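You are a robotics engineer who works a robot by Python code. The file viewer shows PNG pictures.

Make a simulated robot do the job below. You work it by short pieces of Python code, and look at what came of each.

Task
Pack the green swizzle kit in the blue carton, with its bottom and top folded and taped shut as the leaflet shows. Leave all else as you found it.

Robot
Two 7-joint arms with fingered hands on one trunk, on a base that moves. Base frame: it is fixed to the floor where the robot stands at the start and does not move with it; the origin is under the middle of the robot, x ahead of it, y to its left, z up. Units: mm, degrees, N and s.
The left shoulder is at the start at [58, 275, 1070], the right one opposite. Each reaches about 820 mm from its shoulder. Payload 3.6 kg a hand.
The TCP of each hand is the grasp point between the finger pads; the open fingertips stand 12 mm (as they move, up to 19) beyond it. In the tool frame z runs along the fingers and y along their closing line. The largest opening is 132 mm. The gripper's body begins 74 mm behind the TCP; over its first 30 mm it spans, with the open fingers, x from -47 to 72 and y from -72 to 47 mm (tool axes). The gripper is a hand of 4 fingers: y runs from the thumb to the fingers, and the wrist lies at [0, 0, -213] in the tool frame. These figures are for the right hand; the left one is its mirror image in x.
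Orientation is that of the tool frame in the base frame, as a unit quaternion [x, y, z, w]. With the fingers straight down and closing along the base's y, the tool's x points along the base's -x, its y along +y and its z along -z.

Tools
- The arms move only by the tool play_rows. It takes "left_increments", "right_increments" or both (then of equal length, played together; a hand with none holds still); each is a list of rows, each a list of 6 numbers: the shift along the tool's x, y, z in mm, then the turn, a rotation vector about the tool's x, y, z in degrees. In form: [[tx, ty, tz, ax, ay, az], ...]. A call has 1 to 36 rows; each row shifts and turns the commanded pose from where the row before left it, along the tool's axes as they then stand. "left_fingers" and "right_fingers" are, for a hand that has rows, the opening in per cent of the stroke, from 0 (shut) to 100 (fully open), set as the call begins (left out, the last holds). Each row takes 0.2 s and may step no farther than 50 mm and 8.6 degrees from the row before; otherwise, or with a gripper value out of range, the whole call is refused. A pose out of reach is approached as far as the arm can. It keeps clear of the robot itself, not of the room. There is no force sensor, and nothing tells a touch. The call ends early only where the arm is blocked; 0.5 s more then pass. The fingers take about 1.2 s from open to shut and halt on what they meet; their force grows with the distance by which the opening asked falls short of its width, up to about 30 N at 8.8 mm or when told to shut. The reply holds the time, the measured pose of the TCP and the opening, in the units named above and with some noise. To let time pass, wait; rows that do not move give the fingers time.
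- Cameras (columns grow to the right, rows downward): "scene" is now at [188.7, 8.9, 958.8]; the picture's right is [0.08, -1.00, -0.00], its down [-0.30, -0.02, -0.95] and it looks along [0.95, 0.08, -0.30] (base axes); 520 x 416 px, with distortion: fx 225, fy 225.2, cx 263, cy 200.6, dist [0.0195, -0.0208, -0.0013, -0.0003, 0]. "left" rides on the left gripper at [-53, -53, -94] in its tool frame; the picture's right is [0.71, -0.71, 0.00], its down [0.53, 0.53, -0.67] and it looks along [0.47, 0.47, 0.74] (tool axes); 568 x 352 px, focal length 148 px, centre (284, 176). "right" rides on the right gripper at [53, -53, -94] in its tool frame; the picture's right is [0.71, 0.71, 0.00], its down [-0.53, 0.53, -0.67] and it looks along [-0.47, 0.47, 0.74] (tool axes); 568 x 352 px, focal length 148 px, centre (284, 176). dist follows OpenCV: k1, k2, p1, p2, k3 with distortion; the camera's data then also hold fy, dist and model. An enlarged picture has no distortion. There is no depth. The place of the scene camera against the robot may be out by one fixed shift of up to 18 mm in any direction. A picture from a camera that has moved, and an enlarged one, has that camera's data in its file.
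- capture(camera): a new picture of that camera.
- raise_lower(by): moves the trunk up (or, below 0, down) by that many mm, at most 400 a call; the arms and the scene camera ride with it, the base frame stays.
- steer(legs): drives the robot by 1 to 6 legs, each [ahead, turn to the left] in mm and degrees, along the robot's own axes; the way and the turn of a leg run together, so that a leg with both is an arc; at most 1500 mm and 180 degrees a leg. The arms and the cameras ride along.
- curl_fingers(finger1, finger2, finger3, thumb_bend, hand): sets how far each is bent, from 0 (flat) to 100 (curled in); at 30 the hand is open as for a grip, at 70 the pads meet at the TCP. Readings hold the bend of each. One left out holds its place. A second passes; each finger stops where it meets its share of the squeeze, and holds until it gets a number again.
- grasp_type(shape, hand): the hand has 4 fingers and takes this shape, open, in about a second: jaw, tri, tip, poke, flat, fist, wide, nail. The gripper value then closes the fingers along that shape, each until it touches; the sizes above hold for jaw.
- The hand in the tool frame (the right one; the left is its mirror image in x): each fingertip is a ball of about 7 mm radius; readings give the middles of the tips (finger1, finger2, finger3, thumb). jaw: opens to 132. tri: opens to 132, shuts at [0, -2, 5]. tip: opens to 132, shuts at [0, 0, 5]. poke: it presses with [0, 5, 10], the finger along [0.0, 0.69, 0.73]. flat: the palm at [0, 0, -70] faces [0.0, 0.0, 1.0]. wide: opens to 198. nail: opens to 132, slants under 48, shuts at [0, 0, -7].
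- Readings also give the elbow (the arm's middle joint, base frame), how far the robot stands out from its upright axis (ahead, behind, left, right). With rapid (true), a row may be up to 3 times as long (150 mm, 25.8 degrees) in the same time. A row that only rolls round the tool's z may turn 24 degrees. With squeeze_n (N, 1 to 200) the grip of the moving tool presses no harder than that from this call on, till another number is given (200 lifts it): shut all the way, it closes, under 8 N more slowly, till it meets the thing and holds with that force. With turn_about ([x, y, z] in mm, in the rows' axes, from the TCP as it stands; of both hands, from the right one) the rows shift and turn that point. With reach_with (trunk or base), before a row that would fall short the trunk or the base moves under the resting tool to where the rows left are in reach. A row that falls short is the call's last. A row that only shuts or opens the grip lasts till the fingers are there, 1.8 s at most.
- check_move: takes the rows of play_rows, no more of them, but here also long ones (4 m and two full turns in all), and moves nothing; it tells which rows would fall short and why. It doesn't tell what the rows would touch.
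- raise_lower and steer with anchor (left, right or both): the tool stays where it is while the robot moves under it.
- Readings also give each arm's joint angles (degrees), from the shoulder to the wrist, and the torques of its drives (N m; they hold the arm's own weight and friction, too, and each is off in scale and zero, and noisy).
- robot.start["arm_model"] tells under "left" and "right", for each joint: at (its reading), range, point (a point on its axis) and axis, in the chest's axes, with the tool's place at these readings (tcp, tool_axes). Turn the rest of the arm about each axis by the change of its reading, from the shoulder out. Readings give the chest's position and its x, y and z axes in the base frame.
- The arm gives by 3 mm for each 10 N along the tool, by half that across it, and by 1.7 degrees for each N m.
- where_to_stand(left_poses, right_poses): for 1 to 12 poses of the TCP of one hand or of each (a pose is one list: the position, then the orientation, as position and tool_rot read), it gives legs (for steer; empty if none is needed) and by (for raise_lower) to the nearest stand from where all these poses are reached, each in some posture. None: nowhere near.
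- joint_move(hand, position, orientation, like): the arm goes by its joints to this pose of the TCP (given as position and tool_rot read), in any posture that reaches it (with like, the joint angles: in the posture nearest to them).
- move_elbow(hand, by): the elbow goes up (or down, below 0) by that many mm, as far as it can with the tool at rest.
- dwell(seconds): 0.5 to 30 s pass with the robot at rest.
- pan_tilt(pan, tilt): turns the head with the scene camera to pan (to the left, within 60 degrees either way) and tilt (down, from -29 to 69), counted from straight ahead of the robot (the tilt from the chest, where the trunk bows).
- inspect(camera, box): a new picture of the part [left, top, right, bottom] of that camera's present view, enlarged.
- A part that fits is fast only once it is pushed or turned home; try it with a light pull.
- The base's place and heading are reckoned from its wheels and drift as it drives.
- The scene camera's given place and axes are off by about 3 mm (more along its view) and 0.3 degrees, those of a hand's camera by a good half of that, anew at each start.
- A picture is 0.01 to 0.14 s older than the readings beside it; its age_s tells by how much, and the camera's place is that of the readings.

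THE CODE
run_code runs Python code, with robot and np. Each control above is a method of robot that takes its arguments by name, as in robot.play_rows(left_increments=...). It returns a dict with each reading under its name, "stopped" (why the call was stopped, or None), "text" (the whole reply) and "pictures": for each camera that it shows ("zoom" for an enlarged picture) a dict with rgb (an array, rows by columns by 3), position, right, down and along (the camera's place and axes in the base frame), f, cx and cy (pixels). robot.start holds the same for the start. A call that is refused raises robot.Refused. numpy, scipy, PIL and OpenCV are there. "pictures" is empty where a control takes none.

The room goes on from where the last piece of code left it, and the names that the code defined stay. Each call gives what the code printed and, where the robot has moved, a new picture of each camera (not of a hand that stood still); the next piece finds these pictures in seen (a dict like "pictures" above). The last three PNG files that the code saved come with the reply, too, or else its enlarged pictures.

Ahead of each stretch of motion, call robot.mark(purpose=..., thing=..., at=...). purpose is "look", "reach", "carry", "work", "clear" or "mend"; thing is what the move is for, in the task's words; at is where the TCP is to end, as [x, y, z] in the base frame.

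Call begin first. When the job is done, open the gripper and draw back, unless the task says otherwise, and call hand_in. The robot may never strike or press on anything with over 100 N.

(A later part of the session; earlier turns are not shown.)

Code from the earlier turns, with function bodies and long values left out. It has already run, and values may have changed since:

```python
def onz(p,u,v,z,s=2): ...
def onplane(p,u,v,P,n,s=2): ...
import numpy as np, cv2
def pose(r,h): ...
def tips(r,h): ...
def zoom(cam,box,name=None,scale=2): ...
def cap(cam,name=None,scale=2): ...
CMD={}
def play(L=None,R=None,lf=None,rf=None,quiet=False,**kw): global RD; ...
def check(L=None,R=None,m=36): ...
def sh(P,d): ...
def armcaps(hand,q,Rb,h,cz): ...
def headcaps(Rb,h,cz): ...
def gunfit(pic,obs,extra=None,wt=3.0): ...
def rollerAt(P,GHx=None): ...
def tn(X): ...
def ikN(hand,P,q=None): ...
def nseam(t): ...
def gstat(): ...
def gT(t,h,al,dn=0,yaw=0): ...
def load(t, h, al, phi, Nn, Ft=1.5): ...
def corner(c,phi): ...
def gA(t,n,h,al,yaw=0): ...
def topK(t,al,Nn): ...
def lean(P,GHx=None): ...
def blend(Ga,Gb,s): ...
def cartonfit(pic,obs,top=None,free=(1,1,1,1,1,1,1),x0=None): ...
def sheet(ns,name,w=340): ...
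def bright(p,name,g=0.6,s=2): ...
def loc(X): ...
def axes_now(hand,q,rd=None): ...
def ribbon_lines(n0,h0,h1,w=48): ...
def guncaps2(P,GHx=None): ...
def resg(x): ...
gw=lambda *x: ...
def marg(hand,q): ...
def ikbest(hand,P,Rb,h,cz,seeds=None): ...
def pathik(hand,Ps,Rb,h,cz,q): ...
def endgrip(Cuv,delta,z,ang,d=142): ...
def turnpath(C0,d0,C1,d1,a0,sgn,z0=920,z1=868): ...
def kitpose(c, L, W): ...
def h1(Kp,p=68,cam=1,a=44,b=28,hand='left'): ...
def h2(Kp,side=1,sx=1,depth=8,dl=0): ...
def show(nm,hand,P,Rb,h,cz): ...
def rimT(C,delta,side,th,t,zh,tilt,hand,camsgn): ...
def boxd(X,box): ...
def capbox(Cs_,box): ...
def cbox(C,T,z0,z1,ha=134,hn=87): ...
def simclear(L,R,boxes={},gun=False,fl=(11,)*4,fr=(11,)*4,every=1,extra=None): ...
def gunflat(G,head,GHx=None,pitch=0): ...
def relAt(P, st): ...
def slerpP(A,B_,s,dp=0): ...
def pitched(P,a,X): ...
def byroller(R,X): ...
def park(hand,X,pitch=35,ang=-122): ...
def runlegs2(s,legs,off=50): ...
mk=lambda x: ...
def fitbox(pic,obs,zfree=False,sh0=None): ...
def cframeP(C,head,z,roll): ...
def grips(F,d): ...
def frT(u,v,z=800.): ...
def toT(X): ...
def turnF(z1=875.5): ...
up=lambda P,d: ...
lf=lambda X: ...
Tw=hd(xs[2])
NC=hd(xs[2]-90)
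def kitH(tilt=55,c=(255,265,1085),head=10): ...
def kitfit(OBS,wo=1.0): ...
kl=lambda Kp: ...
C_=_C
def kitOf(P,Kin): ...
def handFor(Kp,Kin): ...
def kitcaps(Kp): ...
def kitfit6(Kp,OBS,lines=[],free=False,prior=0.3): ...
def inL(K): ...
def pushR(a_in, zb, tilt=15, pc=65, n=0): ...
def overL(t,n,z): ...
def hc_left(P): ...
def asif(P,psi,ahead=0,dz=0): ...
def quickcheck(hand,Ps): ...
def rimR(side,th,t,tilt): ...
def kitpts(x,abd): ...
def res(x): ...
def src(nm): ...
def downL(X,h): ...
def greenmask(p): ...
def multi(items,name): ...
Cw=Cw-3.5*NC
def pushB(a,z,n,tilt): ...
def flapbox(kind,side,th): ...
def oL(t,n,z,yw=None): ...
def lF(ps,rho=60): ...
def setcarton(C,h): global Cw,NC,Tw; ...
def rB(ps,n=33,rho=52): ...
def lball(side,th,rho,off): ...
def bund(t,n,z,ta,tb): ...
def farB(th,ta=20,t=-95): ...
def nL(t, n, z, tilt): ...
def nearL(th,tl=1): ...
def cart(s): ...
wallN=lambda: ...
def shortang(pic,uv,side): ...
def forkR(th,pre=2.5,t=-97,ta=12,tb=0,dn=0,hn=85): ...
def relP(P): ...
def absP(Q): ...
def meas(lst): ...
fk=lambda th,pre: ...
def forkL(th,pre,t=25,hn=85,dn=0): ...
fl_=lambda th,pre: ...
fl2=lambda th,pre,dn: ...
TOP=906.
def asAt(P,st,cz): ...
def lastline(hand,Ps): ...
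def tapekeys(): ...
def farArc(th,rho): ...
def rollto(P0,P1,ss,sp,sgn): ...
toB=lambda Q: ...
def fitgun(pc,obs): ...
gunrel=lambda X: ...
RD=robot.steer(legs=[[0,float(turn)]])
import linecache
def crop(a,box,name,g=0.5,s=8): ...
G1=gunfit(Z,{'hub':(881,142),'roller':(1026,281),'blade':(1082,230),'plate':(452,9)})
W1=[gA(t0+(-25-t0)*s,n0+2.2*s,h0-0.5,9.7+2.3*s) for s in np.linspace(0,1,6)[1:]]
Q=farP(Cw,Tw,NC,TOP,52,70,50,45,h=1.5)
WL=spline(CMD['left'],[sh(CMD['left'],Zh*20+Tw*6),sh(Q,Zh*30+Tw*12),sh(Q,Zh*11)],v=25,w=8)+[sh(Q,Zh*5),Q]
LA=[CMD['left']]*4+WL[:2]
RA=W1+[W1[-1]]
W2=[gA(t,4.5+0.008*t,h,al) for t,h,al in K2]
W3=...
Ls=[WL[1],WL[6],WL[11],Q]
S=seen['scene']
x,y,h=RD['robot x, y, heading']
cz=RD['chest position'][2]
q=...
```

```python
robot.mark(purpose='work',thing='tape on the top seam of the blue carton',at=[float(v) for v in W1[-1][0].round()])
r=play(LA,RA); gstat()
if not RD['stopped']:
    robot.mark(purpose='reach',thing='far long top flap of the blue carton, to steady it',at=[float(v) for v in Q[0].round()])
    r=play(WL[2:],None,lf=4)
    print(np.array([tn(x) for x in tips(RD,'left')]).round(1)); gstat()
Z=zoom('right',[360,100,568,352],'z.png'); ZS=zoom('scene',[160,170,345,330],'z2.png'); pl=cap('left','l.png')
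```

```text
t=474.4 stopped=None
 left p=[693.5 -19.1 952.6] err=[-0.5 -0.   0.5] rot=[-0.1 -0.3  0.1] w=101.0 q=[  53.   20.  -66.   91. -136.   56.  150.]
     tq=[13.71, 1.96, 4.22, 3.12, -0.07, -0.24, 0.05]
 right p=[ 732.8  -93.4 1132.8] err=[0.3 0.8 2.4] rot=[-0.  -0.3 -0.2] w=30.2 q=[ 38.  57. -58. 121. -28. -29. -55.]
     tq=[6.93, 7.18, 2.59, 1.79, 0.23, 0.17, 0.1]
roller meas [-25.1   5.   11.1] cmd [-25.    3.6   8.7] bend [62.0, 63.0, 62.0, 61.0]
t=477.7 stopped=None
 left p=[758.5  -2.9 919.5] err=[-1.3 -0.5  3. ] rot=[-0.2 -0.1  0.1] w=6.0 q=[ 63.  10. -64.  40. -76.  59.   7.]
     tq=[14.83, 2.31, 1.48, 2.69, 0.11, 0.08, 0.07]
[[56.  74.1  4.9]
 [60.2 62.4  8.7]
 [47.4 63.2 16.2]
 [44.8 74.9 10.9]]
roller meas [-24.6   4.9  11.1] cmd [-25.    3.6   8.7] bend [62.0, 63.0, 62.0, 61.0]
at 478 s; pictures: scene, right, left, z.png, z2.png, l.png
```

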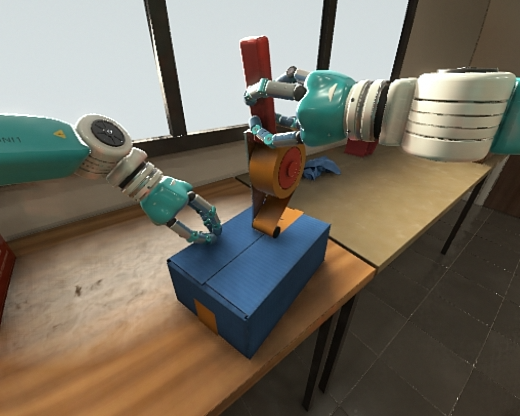

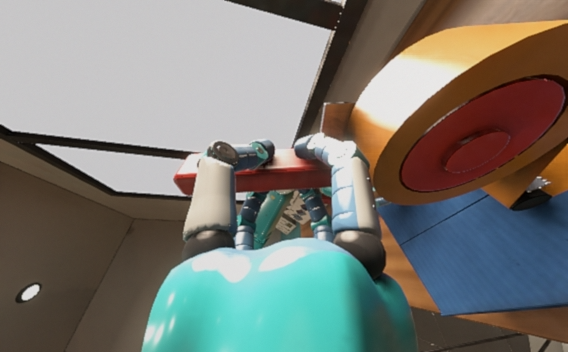

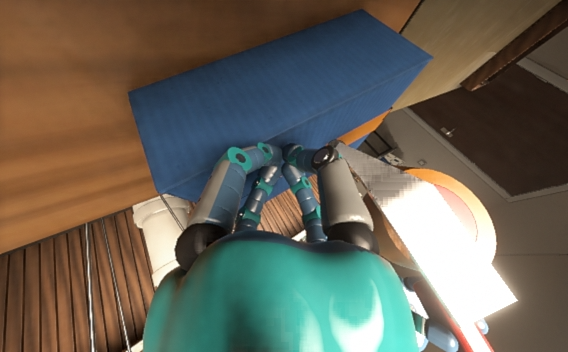

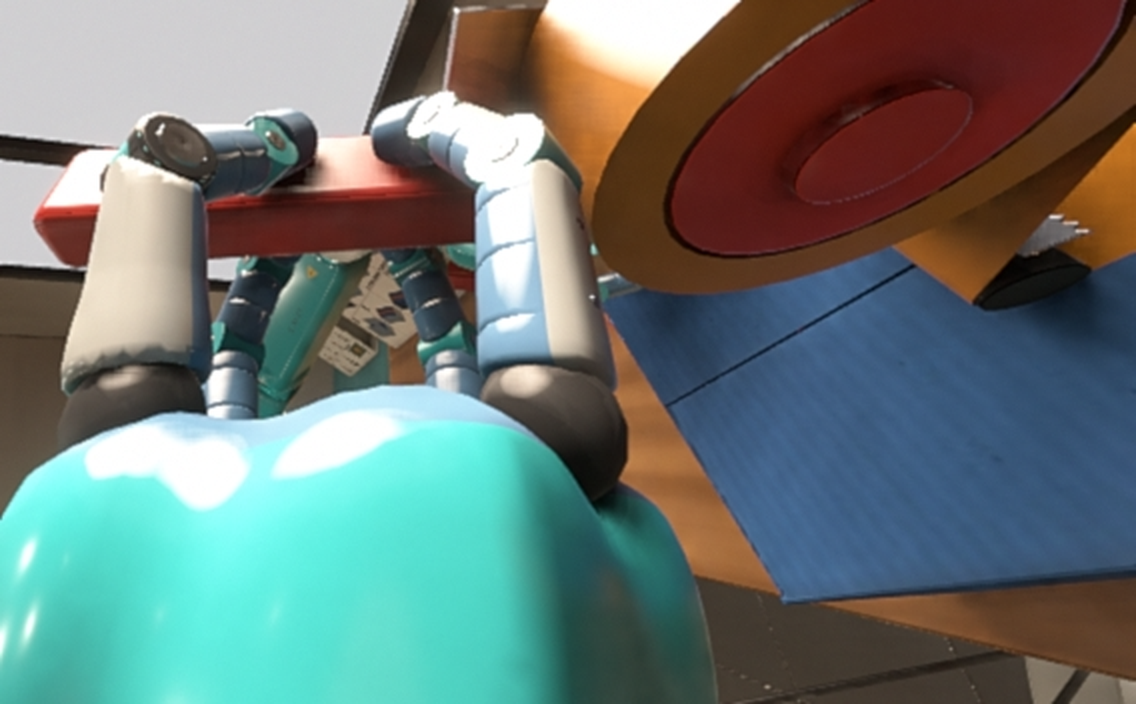

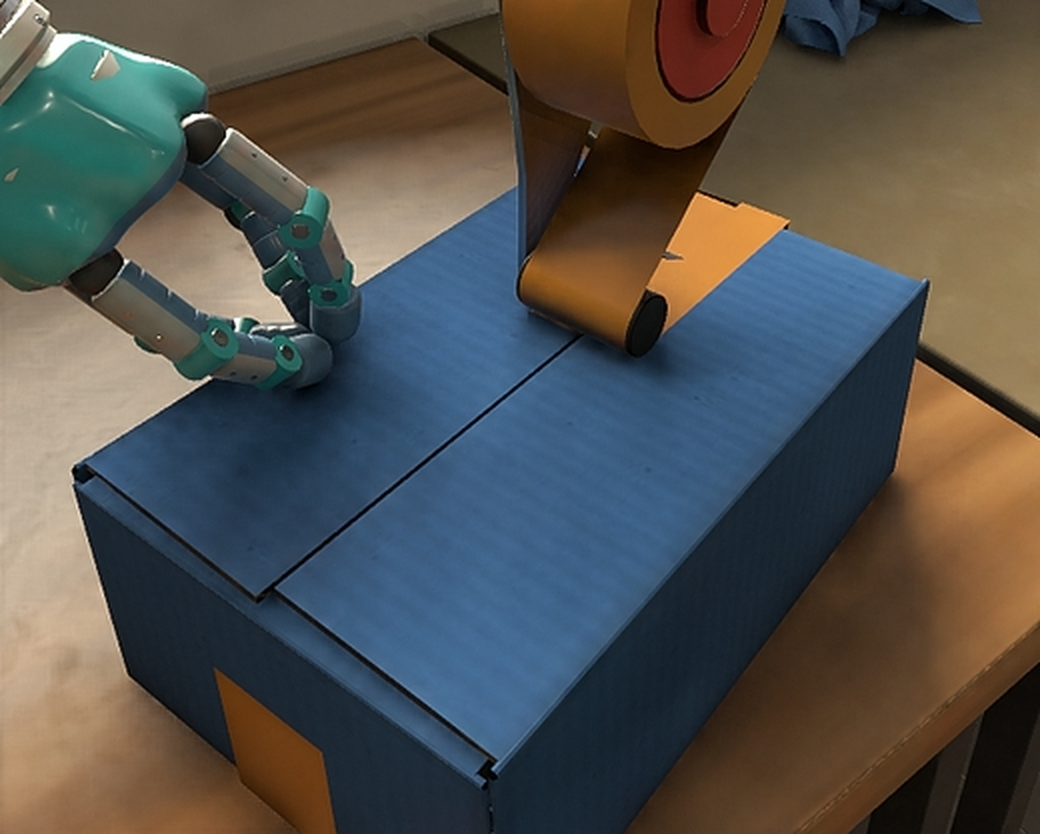

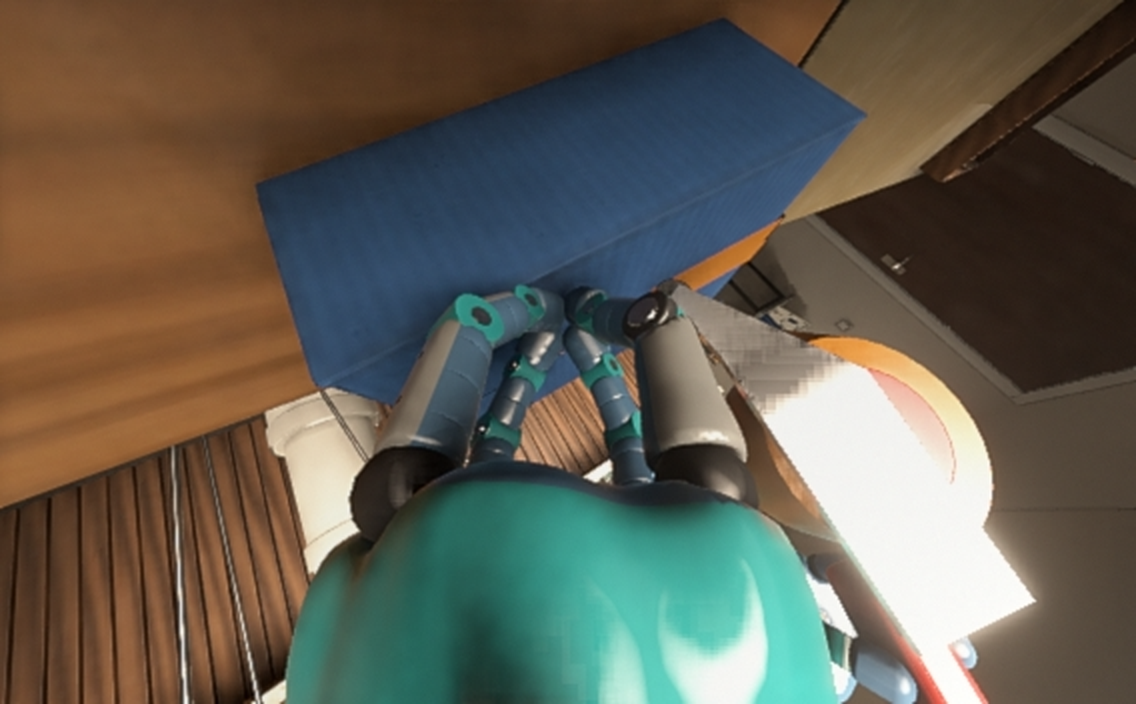

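```python
K2=[topK(t,al,n) for t,al,n in [(-10,14,15),(8,17,14),(26,21,13),(44,25,12.5),(62,30,12),(80,35,11),(96,40,10),(110,44,9.5),(120,46,9)]]
W2=[gA(t,4.0+0.012*max(t,0),h,al) for t,h,al in K2]
robot.mark(purpose='work',thing='tape on the top seam of the blue carton',at=[float(v) for v in W2[-1][0].round()])
r=play(None,W2); gstat()
Z=zoom('right',[360,100,568,352],'z.png'); ZS=zoom('scene',[160,220,280,340],'z2.png'); ZL=zoom('left',[120,120,420,260],'l.png')
```

```text
t=480.0 stopped=None
 right p=[ 598.7  142.9 1080.5] err=[ 1.  -0.5 -0.2] rot=[-1.7 -1.2 -0.1] w=30.7 q=[  44.   15.  -87.  119.  -42.  -75. -100.]
     tq=[5.66, -2.06, 2.87, 3.35, 0.49, 0.21, 0.68]
roller meas [122.6   6.5   8.1] cmd [129.8   5.6   3.3] bend [62.0, 63.0, 62.0, 61.0]
at 480 s; pictures: scene, right, z.png, z2.png, l.png
```

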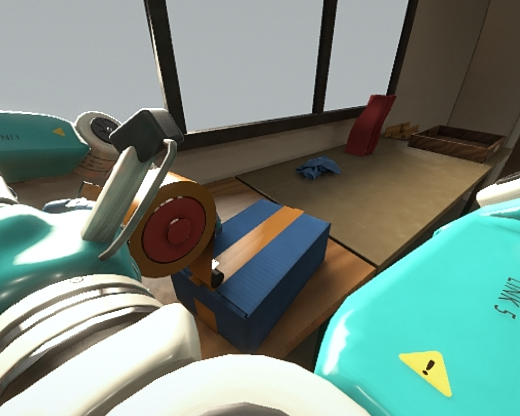

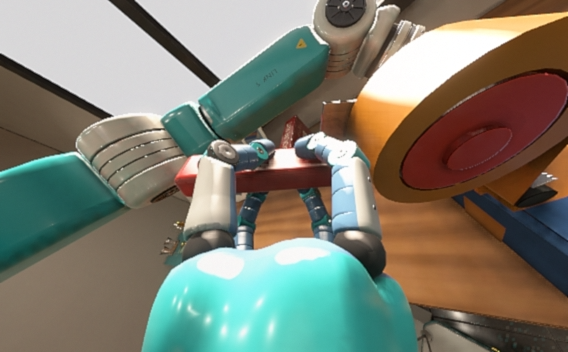

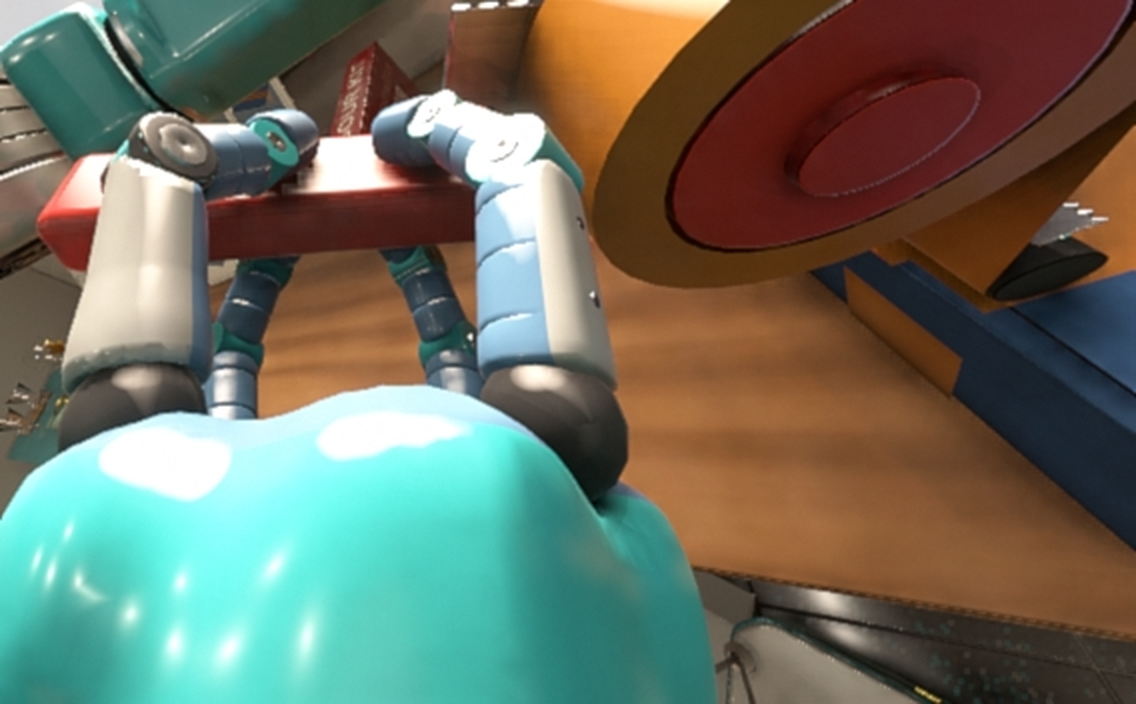

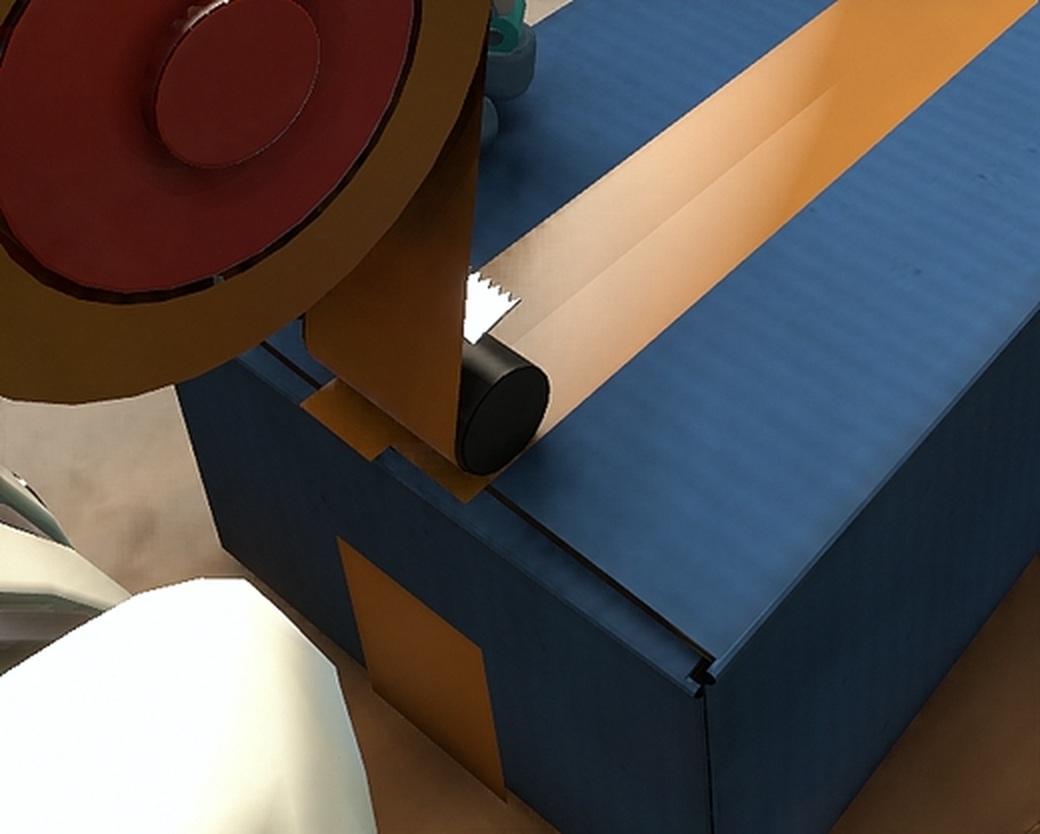

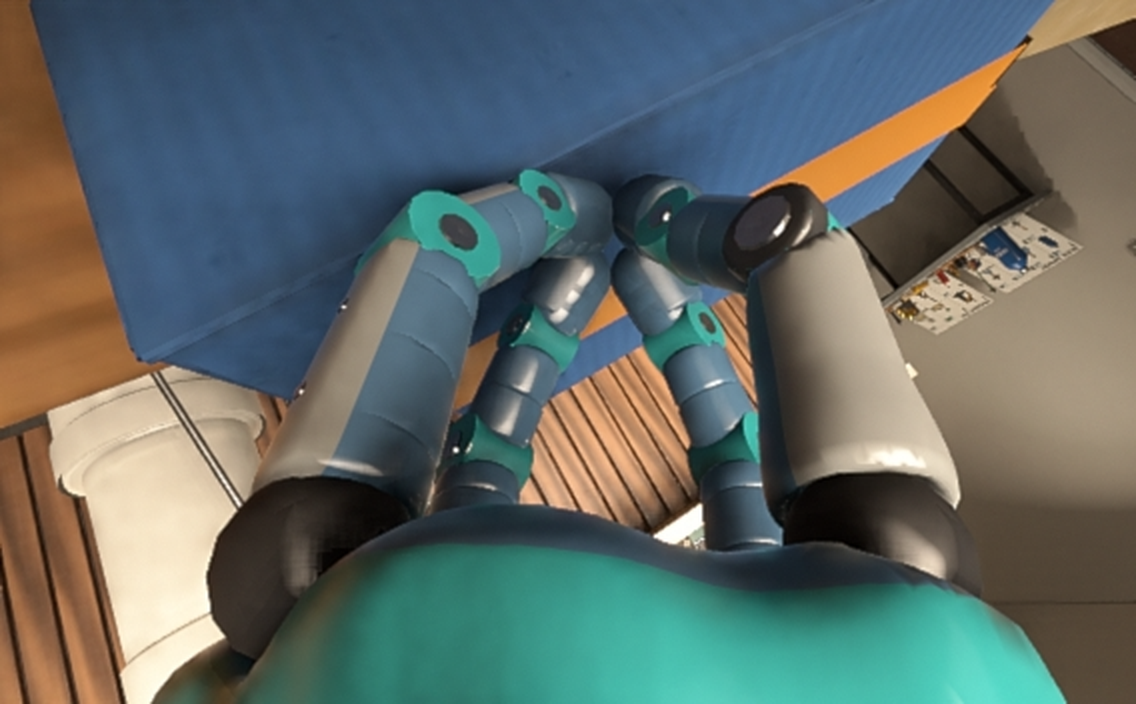

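```python
G4=gunfit(Z,{'hub':(888,137),'roller':(1048,276),'blade':(1107,219),'plate':(451,5)}); print('loaded',tn(rollerAt(pose(RD,'right'),G4)).round(1),'cmd',tn(rollerAt(CMD['right'],G4)).round(1),lean(CMD['right'],G4))
Z3=zoom('right',[450,160,568,290],None); bright(Z3,'z3.png',0.5)
Sc=C_(ZS)
for nm,uv,z in (('wall bottom far',(222,545),801),('tail bottom far',(373,690),801),('tail bottom near',(507,802),801),('rim near',(698,695),901),('tape end near',(468,501),TOP),('tape end far',(300,404),TOP),('tape end mid',(372,461),TOP),('flap corner',(712,657),TOP)): print(nm,tn(onz(Sc,*uv,z)).round(1))
Rc=C_(Z)
for nm,uv,z in (('tail bottom far',(848,305),801),('tail bottom near',(953,398),801),('wall bottom',(1134,548),801),('tape end near',(982,314),TOP),('tape end mid',(890,266),TOP),('flap end',(1134,392),TOP),('flap end',(1015,309),TOP)): print('R',nm,tn(onz(Rc,*uv,z)).round(1))
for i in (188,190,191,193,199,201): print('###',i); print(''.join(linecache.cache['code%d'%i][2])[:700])
```

```text
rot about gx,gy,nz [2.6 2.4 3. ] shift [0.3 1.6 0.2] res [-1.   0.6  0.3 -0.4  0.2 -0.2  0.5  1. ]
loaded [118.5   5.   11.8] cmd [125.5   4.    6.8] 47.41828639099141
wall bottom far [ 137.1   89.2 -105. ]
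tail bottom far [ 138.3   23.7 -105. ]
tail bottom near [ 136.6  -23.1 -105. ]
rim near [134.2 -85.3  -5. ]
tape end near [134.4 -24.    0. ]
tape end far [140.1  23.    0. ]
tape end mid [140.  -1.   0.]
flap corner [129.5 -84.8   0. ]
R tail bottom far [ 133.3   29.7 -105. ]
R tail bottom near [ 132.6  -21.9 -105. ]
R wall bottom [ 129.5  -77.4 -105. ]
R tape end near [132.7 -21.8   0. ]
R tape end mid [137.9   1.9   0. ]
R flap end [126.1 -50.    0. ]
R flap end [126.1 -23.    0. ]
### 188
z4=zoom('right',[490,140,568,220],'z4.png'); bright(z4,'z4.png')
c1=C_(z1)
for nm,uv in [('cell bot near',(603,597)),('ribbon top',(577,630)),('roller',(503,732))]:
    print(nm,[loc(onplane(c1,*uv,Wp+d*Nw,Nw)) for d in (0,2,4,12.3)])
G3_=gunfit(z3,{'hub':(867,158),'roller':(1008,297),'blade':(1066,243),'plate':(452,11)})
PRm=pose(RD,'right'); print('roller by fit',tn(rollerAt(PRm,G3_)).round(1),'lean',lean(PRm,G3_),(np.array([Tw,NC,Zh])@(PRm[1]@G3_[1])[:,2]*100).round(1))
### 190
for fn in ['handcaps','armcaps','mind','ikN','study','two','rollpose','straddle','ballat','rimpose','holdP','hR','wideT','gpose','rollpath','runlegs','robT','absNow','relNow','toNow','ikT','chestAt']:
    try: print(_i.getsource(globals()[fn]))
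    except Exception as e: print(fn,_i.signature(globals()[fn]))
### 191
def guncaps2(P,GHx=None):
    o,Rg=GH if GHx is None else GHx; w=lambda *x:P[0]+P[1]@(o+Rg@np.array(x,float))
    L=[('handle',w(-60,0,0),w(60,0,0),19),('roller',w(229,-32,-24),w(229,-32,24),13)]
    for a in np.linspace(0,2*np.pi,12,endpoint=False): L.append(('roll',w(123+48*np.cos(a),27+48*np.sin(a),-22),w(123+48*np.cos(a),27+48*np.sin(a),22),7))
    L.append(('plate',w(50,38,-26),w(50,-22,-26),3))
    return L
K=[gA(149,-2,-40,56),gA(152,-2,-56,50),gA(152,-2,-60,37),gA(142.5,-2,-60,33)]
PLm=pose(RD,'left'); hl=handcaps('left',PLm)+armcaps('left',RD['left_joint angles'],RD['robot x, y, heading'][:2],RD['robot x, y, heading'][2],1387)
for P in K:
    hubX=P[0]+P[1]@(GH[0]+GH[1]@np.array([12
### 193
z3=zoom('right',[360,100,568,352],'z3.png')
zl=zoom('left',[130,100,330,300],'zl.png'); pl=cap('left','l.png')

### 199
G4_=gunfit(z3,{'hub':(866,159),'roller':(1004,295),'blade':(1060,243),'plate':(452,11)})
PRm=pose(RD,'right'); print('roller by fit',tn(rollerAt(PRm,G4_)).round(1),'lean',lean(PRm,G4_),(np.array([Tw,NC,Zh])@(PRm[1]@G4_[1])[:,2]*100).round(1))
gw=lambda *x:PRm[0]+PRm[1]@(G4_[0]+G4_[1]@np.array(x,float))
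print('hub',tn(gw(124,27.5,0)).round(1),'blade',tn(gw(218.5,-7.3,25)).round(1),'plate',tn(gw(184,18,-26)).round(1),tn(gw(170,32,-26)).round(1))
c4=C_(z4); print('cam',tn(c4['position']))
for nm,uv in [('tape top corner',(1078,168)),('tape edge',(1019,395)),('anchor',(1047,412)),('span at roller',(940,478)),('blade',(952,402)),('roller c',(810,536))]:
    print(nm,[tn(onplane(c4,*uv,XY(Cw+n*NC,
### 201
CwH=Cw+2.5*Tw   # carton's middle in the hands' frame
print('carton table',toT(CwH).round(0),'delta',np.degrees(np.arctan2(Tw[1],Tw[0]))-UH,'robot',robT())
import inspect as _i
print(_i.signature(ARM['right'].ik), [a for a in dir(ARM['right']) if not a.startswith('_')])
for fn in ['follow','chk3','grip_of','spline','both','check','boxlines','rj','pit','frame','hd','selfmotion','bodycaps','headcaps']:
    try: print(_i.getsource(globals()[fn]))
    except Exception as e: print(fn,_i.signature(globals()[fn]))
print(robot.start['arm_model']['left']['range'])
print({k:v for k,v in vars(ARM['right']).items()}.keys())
at 480 s; pictures: z3.png
```

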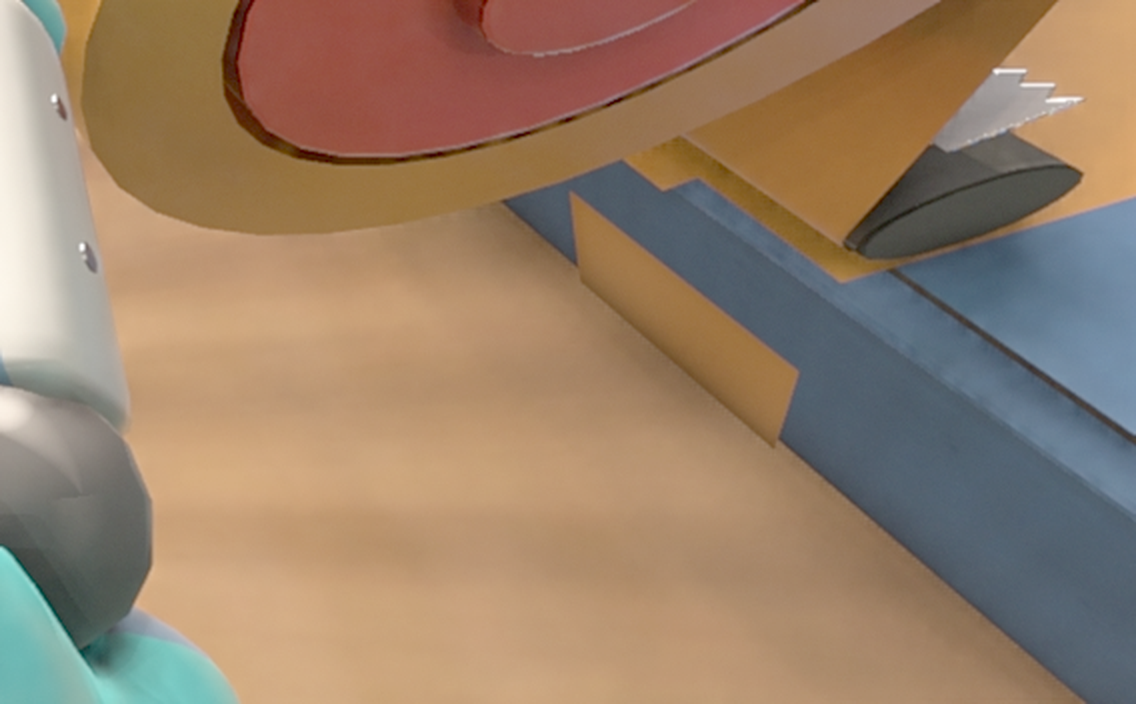

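```python
GH=blend(G1,G4,0.5); gstat()
W3=[gA(t,n,h,al,y) for t,n,h,al,y in [(133,4.5,10,50,0.3),(140,4,10,53,0.8),(147,3.5,5,55,1.3),(150,3,-2,56,1.5),(150,3,-6,56,1.5)]]
if check(None,W3):
    robot.mark(purpose='work',thing='tape tail down the left end wall of the blue carton',at=[float(v) for v in W3[-1][0].round()])
    r=play(None,W3); gstat()
    Z=zoom('right',[360,100,568,352],'z.png'); ZS=zoom('scene',[170,255,250,345],None); bright(ZS,'z2.png',0.6)
```

```text
roller meas [120.5   5.8   9.9] cmd [127.6   4.8   5.1] bend [62.0, 63.0, 62.0, 61.0]
every row is in reach (5 rows)
t=481.5 stopped=None
 right p=[ 568.3  181.9 1044.1] err=[ 0.5  0.5 -1.7] rot=[0.  0.2 0.1] w=30.8 q=[  43.    9.  -94.  111.  -46.  -76. -103.]
     tq=[8.44, -5.26, 4.46, 4.62, -1.09, 0.06, -0.3]
roller meas [150.5   3.7  -8.1] cmd [150.   3.  -6.] bend [62.0, 63.0, 62.0, 61.0]
at 482 s; pictures: scene, right, z.png, z2.png
```

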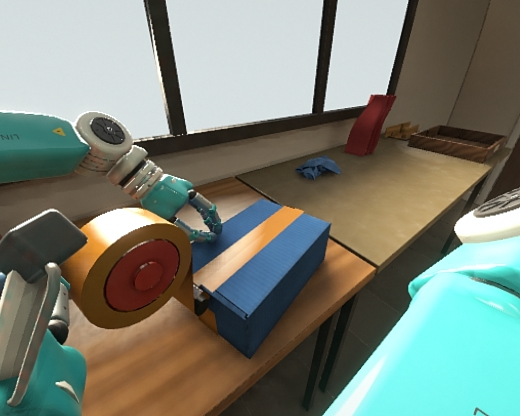

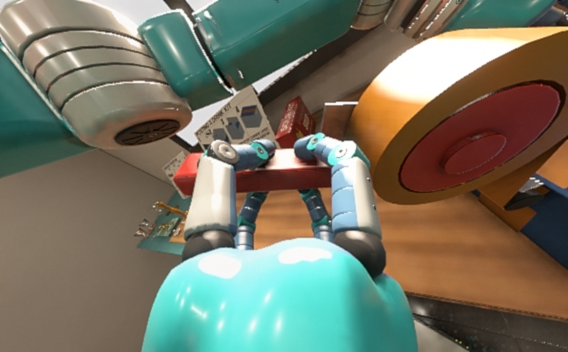

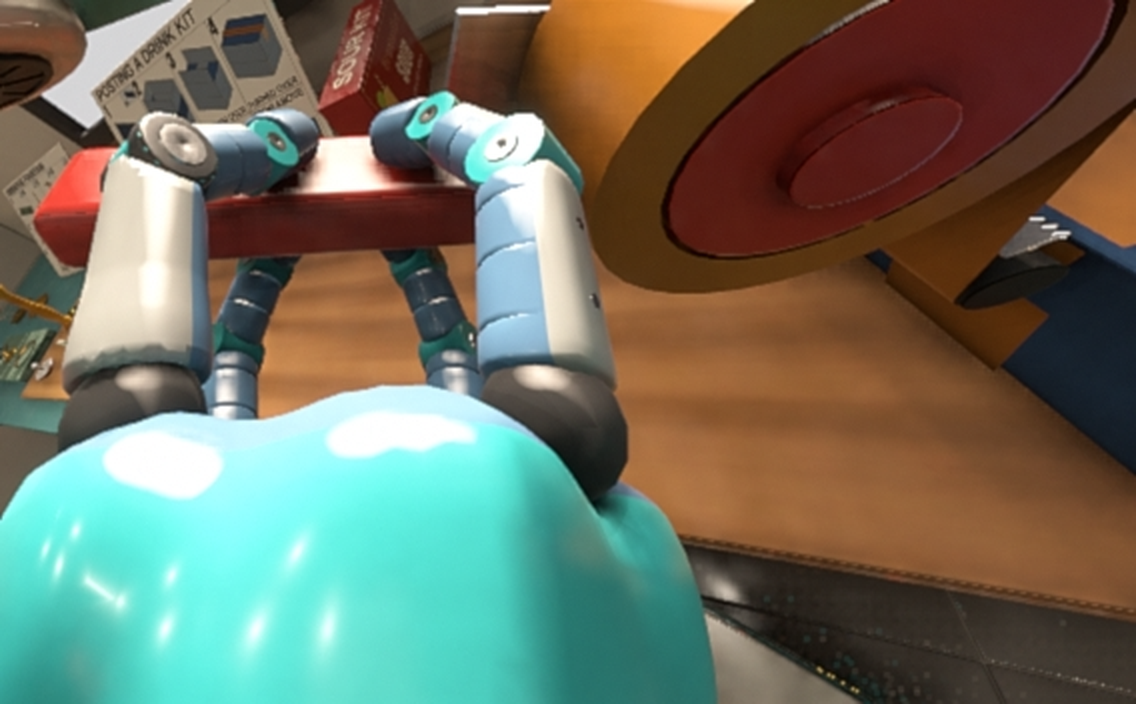

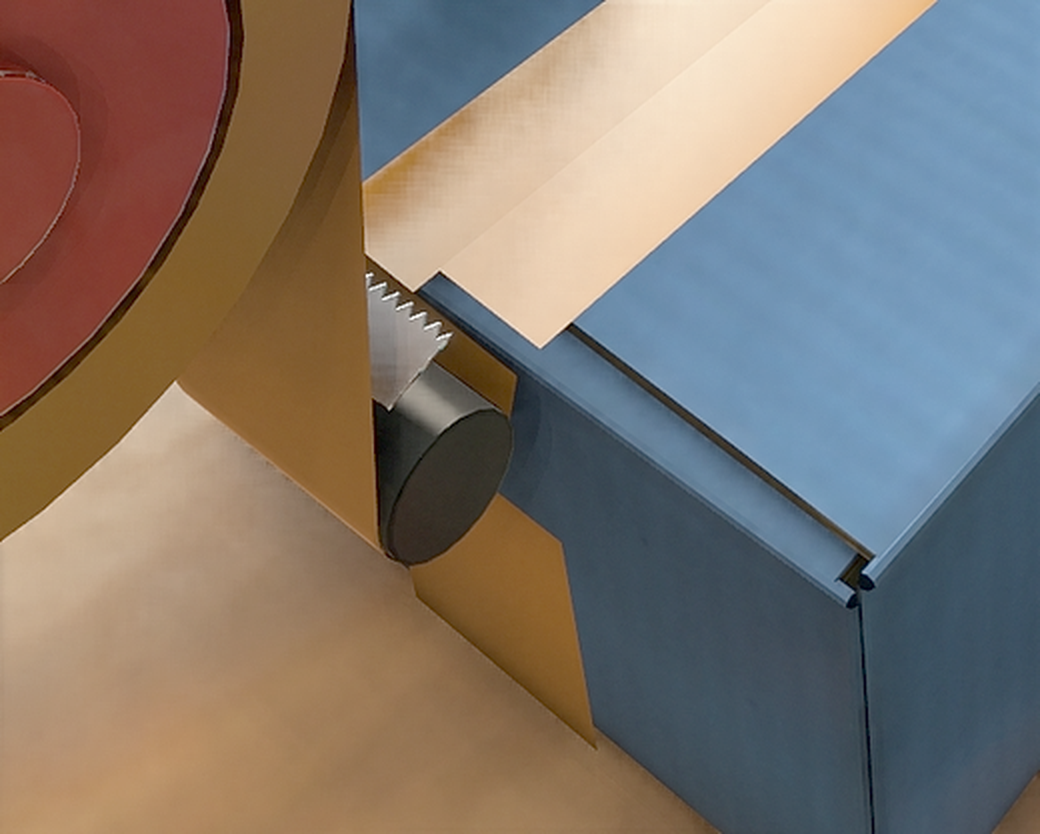

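```python
G6=gunfit(Z,{'hub':(872,148),'roller':(1016,286),'blade':(1071,235),'plate':(456,9)}); print('unloaded',tn(rollerAt(pose(RD,'right'),G6)).round(1),'cmd',tn(rollerAt(CMD['right'],G6)).round(1),lean(CMD['right'],G6))
Rw=pose(RD,'right')[1]@G6[1]; ax=-Rw[:,2]; print('roller axis yaw,tilt',np.degrees(np.arctan2(ax@Tw,ax@NC)).round(1),np.degrees(np.arcsin(ax[2])).round(1))
Sc=C_(ZS)
for nm,uv in (('old tail top near',(562,543)),('old tail bottom near',(597,748)),('ribbon corner',(517,375))): print(nm,tn(onplane(Sc,*uv,Cw+136.3*Tw,Tw)).round(1))
nr=tn(rollerAt(pose(RD,'right'),G6))[1]-25
print('roller end centre (scene)',[tn(onplane(Sc,448,486,Cw+n*NC,NC)).round(1) for n in (nr,nr-3)])
Rc=C_(Z)
for nm,uv,z in (('tail bottom far',(887,280),801),('tail bottom near',(995,368),801),('wall bottom',(1134,475),801)): print('R',nm,tn(onz(Rc,*uv,z)).round(1))
print(tn(onplane(Rc,1049,315,Cw+132.8*Tw,Tw)).round(1))
```

```text
rot about gx,gy,nz [1.6 3.  1.2] shift [ 0.2  2.4 -1.1] res [ 0.5  1.1  0.2  0.3 -0.2 -1.2 -0.9  2.6]
unloaded [152.9   6.1 -10.4] cmd [152.4   5.5  -8.4] 54.857444579325026
roller axis yaw,tilt 2.2 -0.4
old tail top near [136.3 -22.9 -47.5]
old tail bottom near [ 136.3  -22.9 -106.3]
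ribbon corner [136.3 -18.6  -9.5]
roller end centre (scene) [array([151.4, -18.9, -19. ]), array([153.1, -21.9, -14.4])]
R tail bottom far [ 134.3   29.6 -105. ]
R tail bottom near [ 132.8  -17.9 -105. ]
R wall bottom [ 130.  -59. -105.]
[132.8 -18.2 -48.3]
at 482 s; pictures: none, as the robot has not moved
```

```python
GH=G6; YW=0.9
W=[gA(t,n,h,55.5,YW) for t,n,h in ((146,3.5,-7),(141,2.5,-6),(137.5,2.5,-5))]
r=play(None,W); gstat()
ZS=zoom('scene',[170,255,250,345],None); bright(ZS,'z2.png',0.6); Z3=zoom('right',[490,150,568,240],None); bright(Z3,'z3.png',0.5)
```

```text
t=482.6 stopped=None
 right p=[ 573.   173.9 1047.8] err=[-1.1  4.   0.4] rot=[1.  0.6 0.3] w=30.8 q=[  43.   10.  -94.  112.  -46.  -76. -102.]
     tq=[7.63, 1.76, 5.29, 2.31, -1.06, -0.84, -0.63]
roller meas [144.6   4.5  -7.8] cmd [137.5   2.5  -5. ] bend [63.0, 62.0, 63.0, 61.0]
at 483 s; pictures: scene, right, z2.png, z3.png
```

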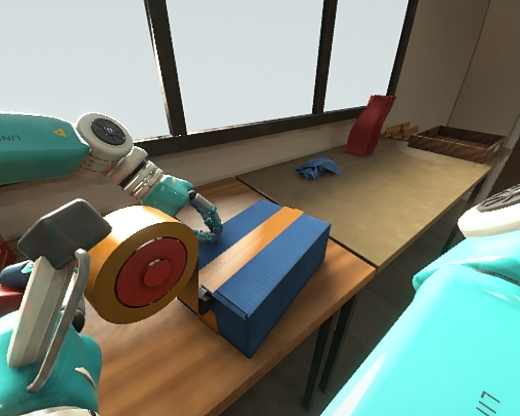

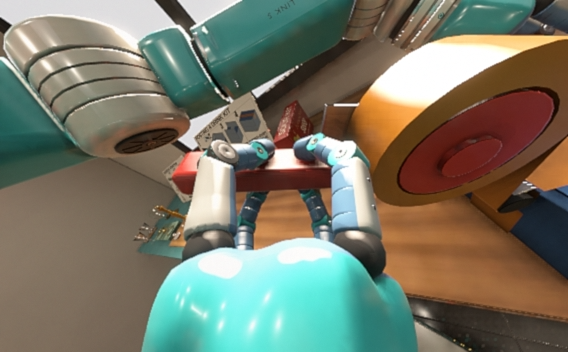

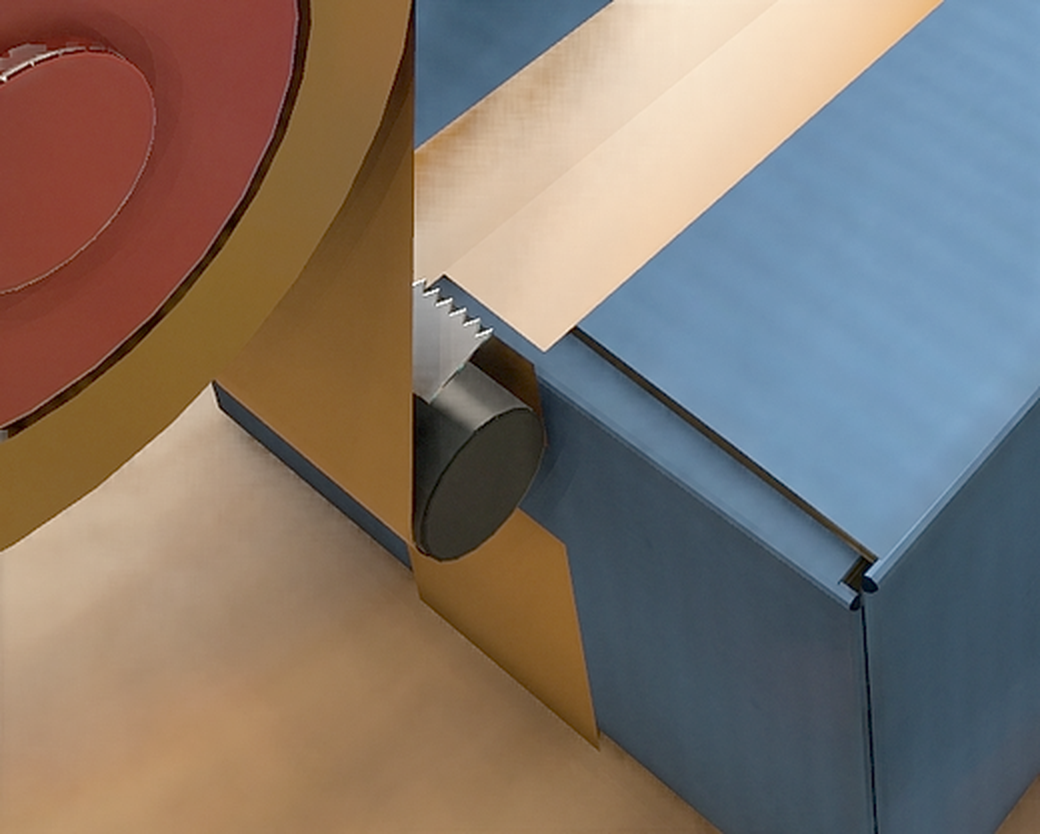

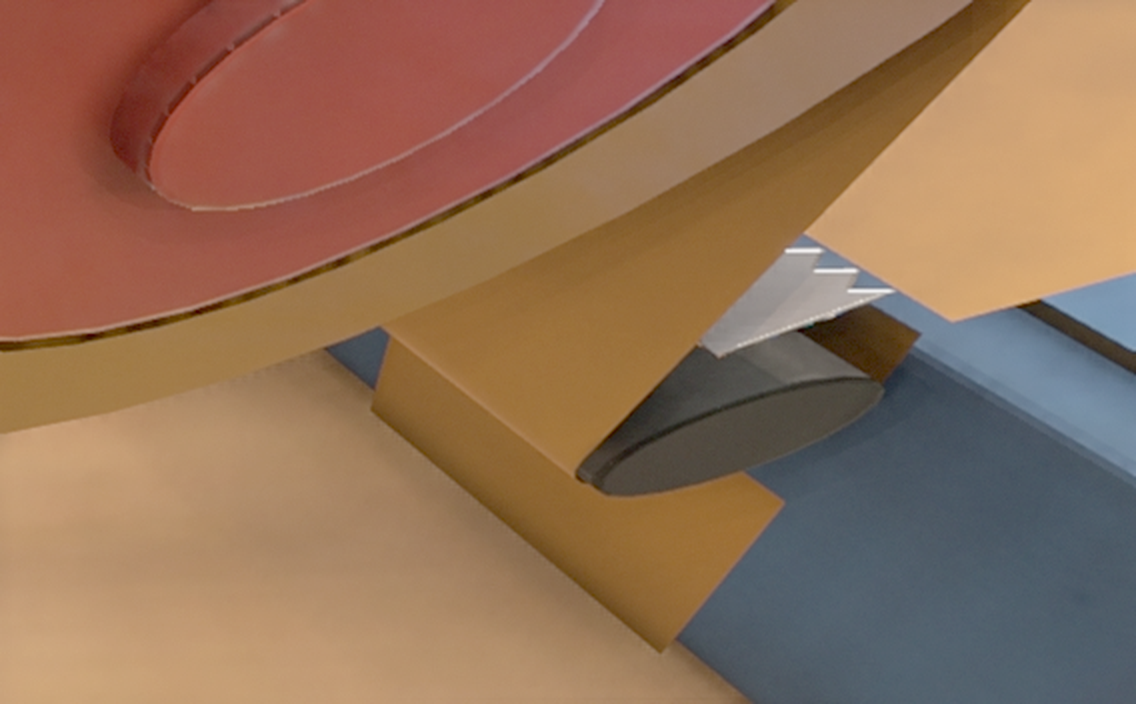

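```python
W=[gA(t,2.5,h,55.5,YW) for t,h in ((144,-9),(149,-17),(149,-26),(143,-27),(137.5,-25))]
r=play(None,W); gstat()
ZS=zoom('scene',[170,255,250,345],None); bright(ZS,'z2.png',0.6); Z3=zoom('right',[490,150,568,240],None); bright(Z3,'z3.png',0.5)
```

```text
t=484.1 stopped=None
 right p=[ 571.8  173.8 1026.8] err=[-2.3  3.9 -0.6] rot=[0.7 0.4 0.3] w=30.9 q=[ 42.  10. -95. 108. -49. -75. -99.]
     tq=[7.61, 2.06, 5.3, 2.12, -1.01, -0.85, -0.6]
roller meas [144.2   3.5 -27.9] cmd [137.5   2.5 -25. ] bend [63.0, 62.0, 63.0, 61.0]
at 484 s; pictures: scene, right, z2.png, z3.png
```

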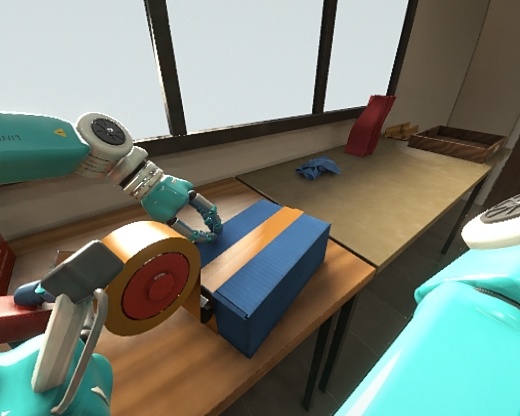

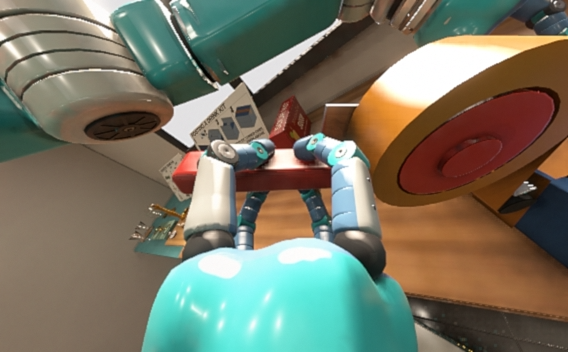

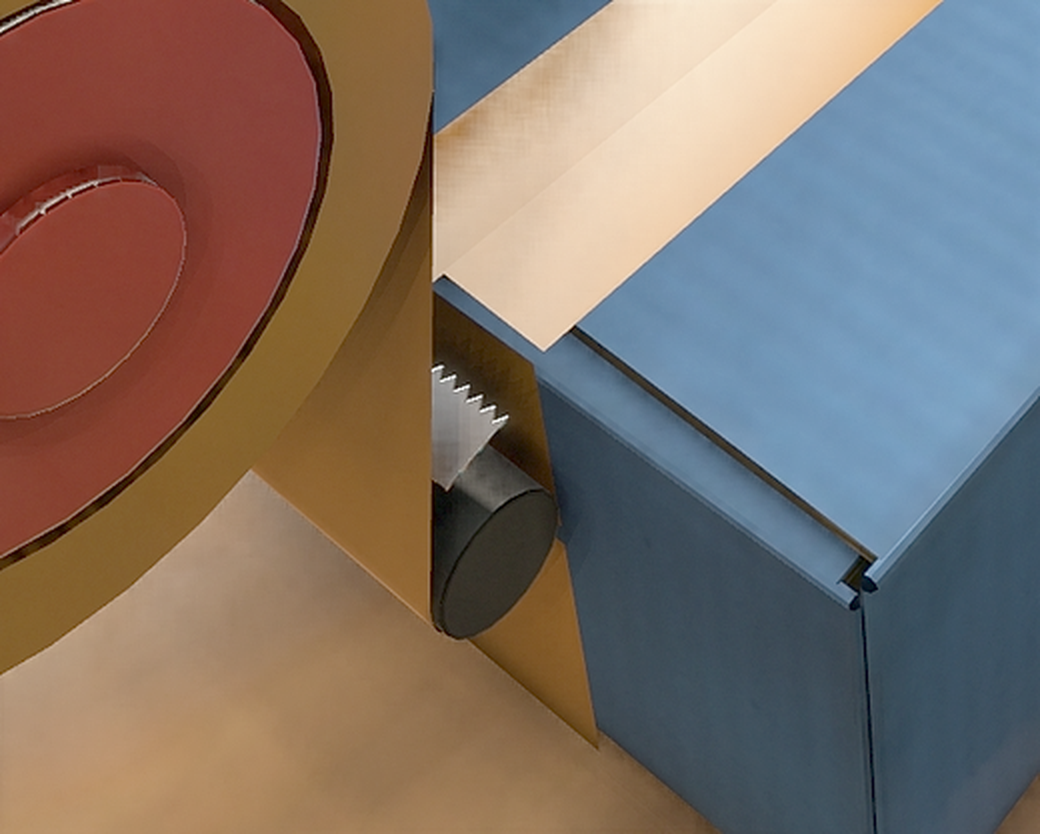

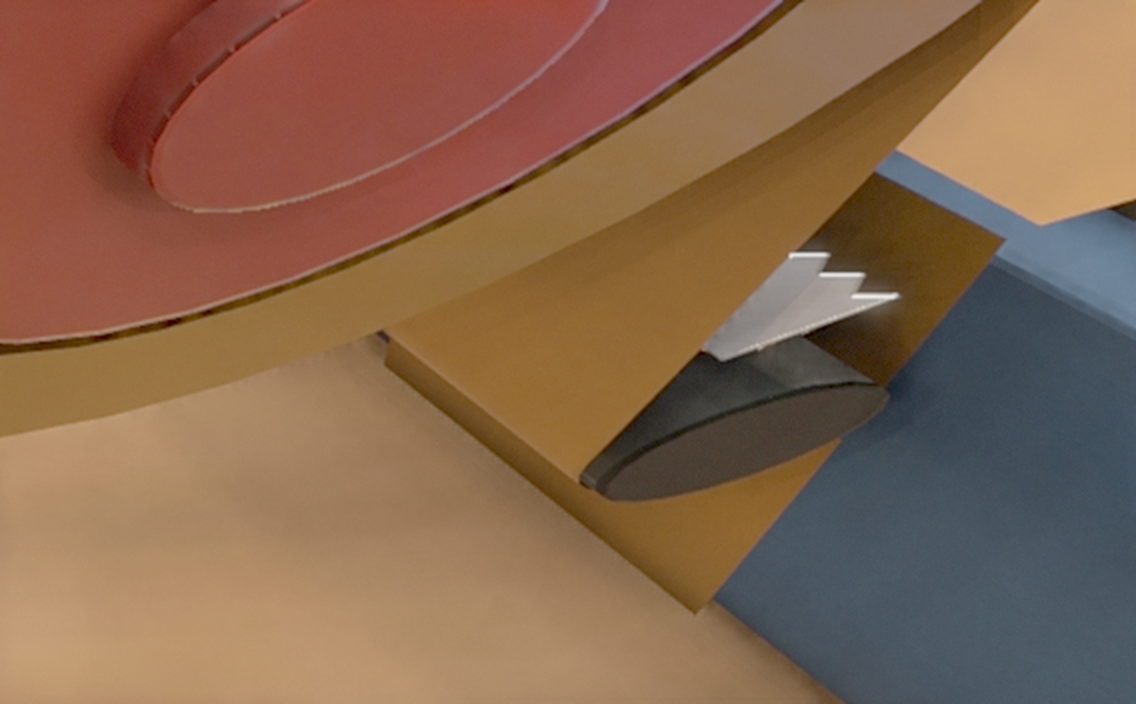

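```python
Sc=C_(ZS)
for nm,uv in (('cell top',(533,363)),('cell bottom',(560,522)),('old tail top near',(565,543)),('old tail bottom near',(599,748))): print(nm,tn(onplane(Sc,*uv,Cw+135.8*Tw,Tw)).round(1))
rc=tn(onplane(Sc,497,564,Cw+148.1*Tw,Tw)); print('roller end centre',rc.round(1))
hc=-25+(-47.5-rc[2]); hc=float(np.clip(hc,-44,-37)); print(hc)
W=[gA(t,2.5,h,55.5,YW) for t,h in ((144,-28.5),(149,-34),(149,hc-1),(143,hc-2),(137.5,hc))]
r=play(None,W); gstat()
ZS=zoom('scene',[170,255,250,345],None); bright(ZS,'z2.png',0.6); Z3=zoom('right',[490,150,568,240],None); bright(Z3,'z3.png',0.5); Z=zoom('right',[360,100,568,352],'z.png')
```

```text
cell top [135.8 -22.1  -3.4]
cell bottom [135.8 -22.1 -42.5]
old tail top near [135.8 -22.5 -47.7]
old tail bottom near [ 135.8  -22.2 -106.9]
roller end centre [148.1 -21.9 -38.7]
-37.0
t=485.6 stopped=None
 right p=[ 571.8  173.8 1014.7] err=[-2.3  3.9 -0.7] rot=[0.6 0.3 0.2] w=30.8 q=[ 41.   9. -96. 106. -50. -74. -98.]
     tq=[7.64, 1.95, 5.33, 2.44, -0.94, -0.88, -0.61]
roller meas [143.9   3.1 -39.6] cmd [137.5   2.5 -37. ] bend [63.0, 62.0, 63.0, 61.0]
at 486 s; pictures: scene, right, z2.png, z3.png, z.png
```

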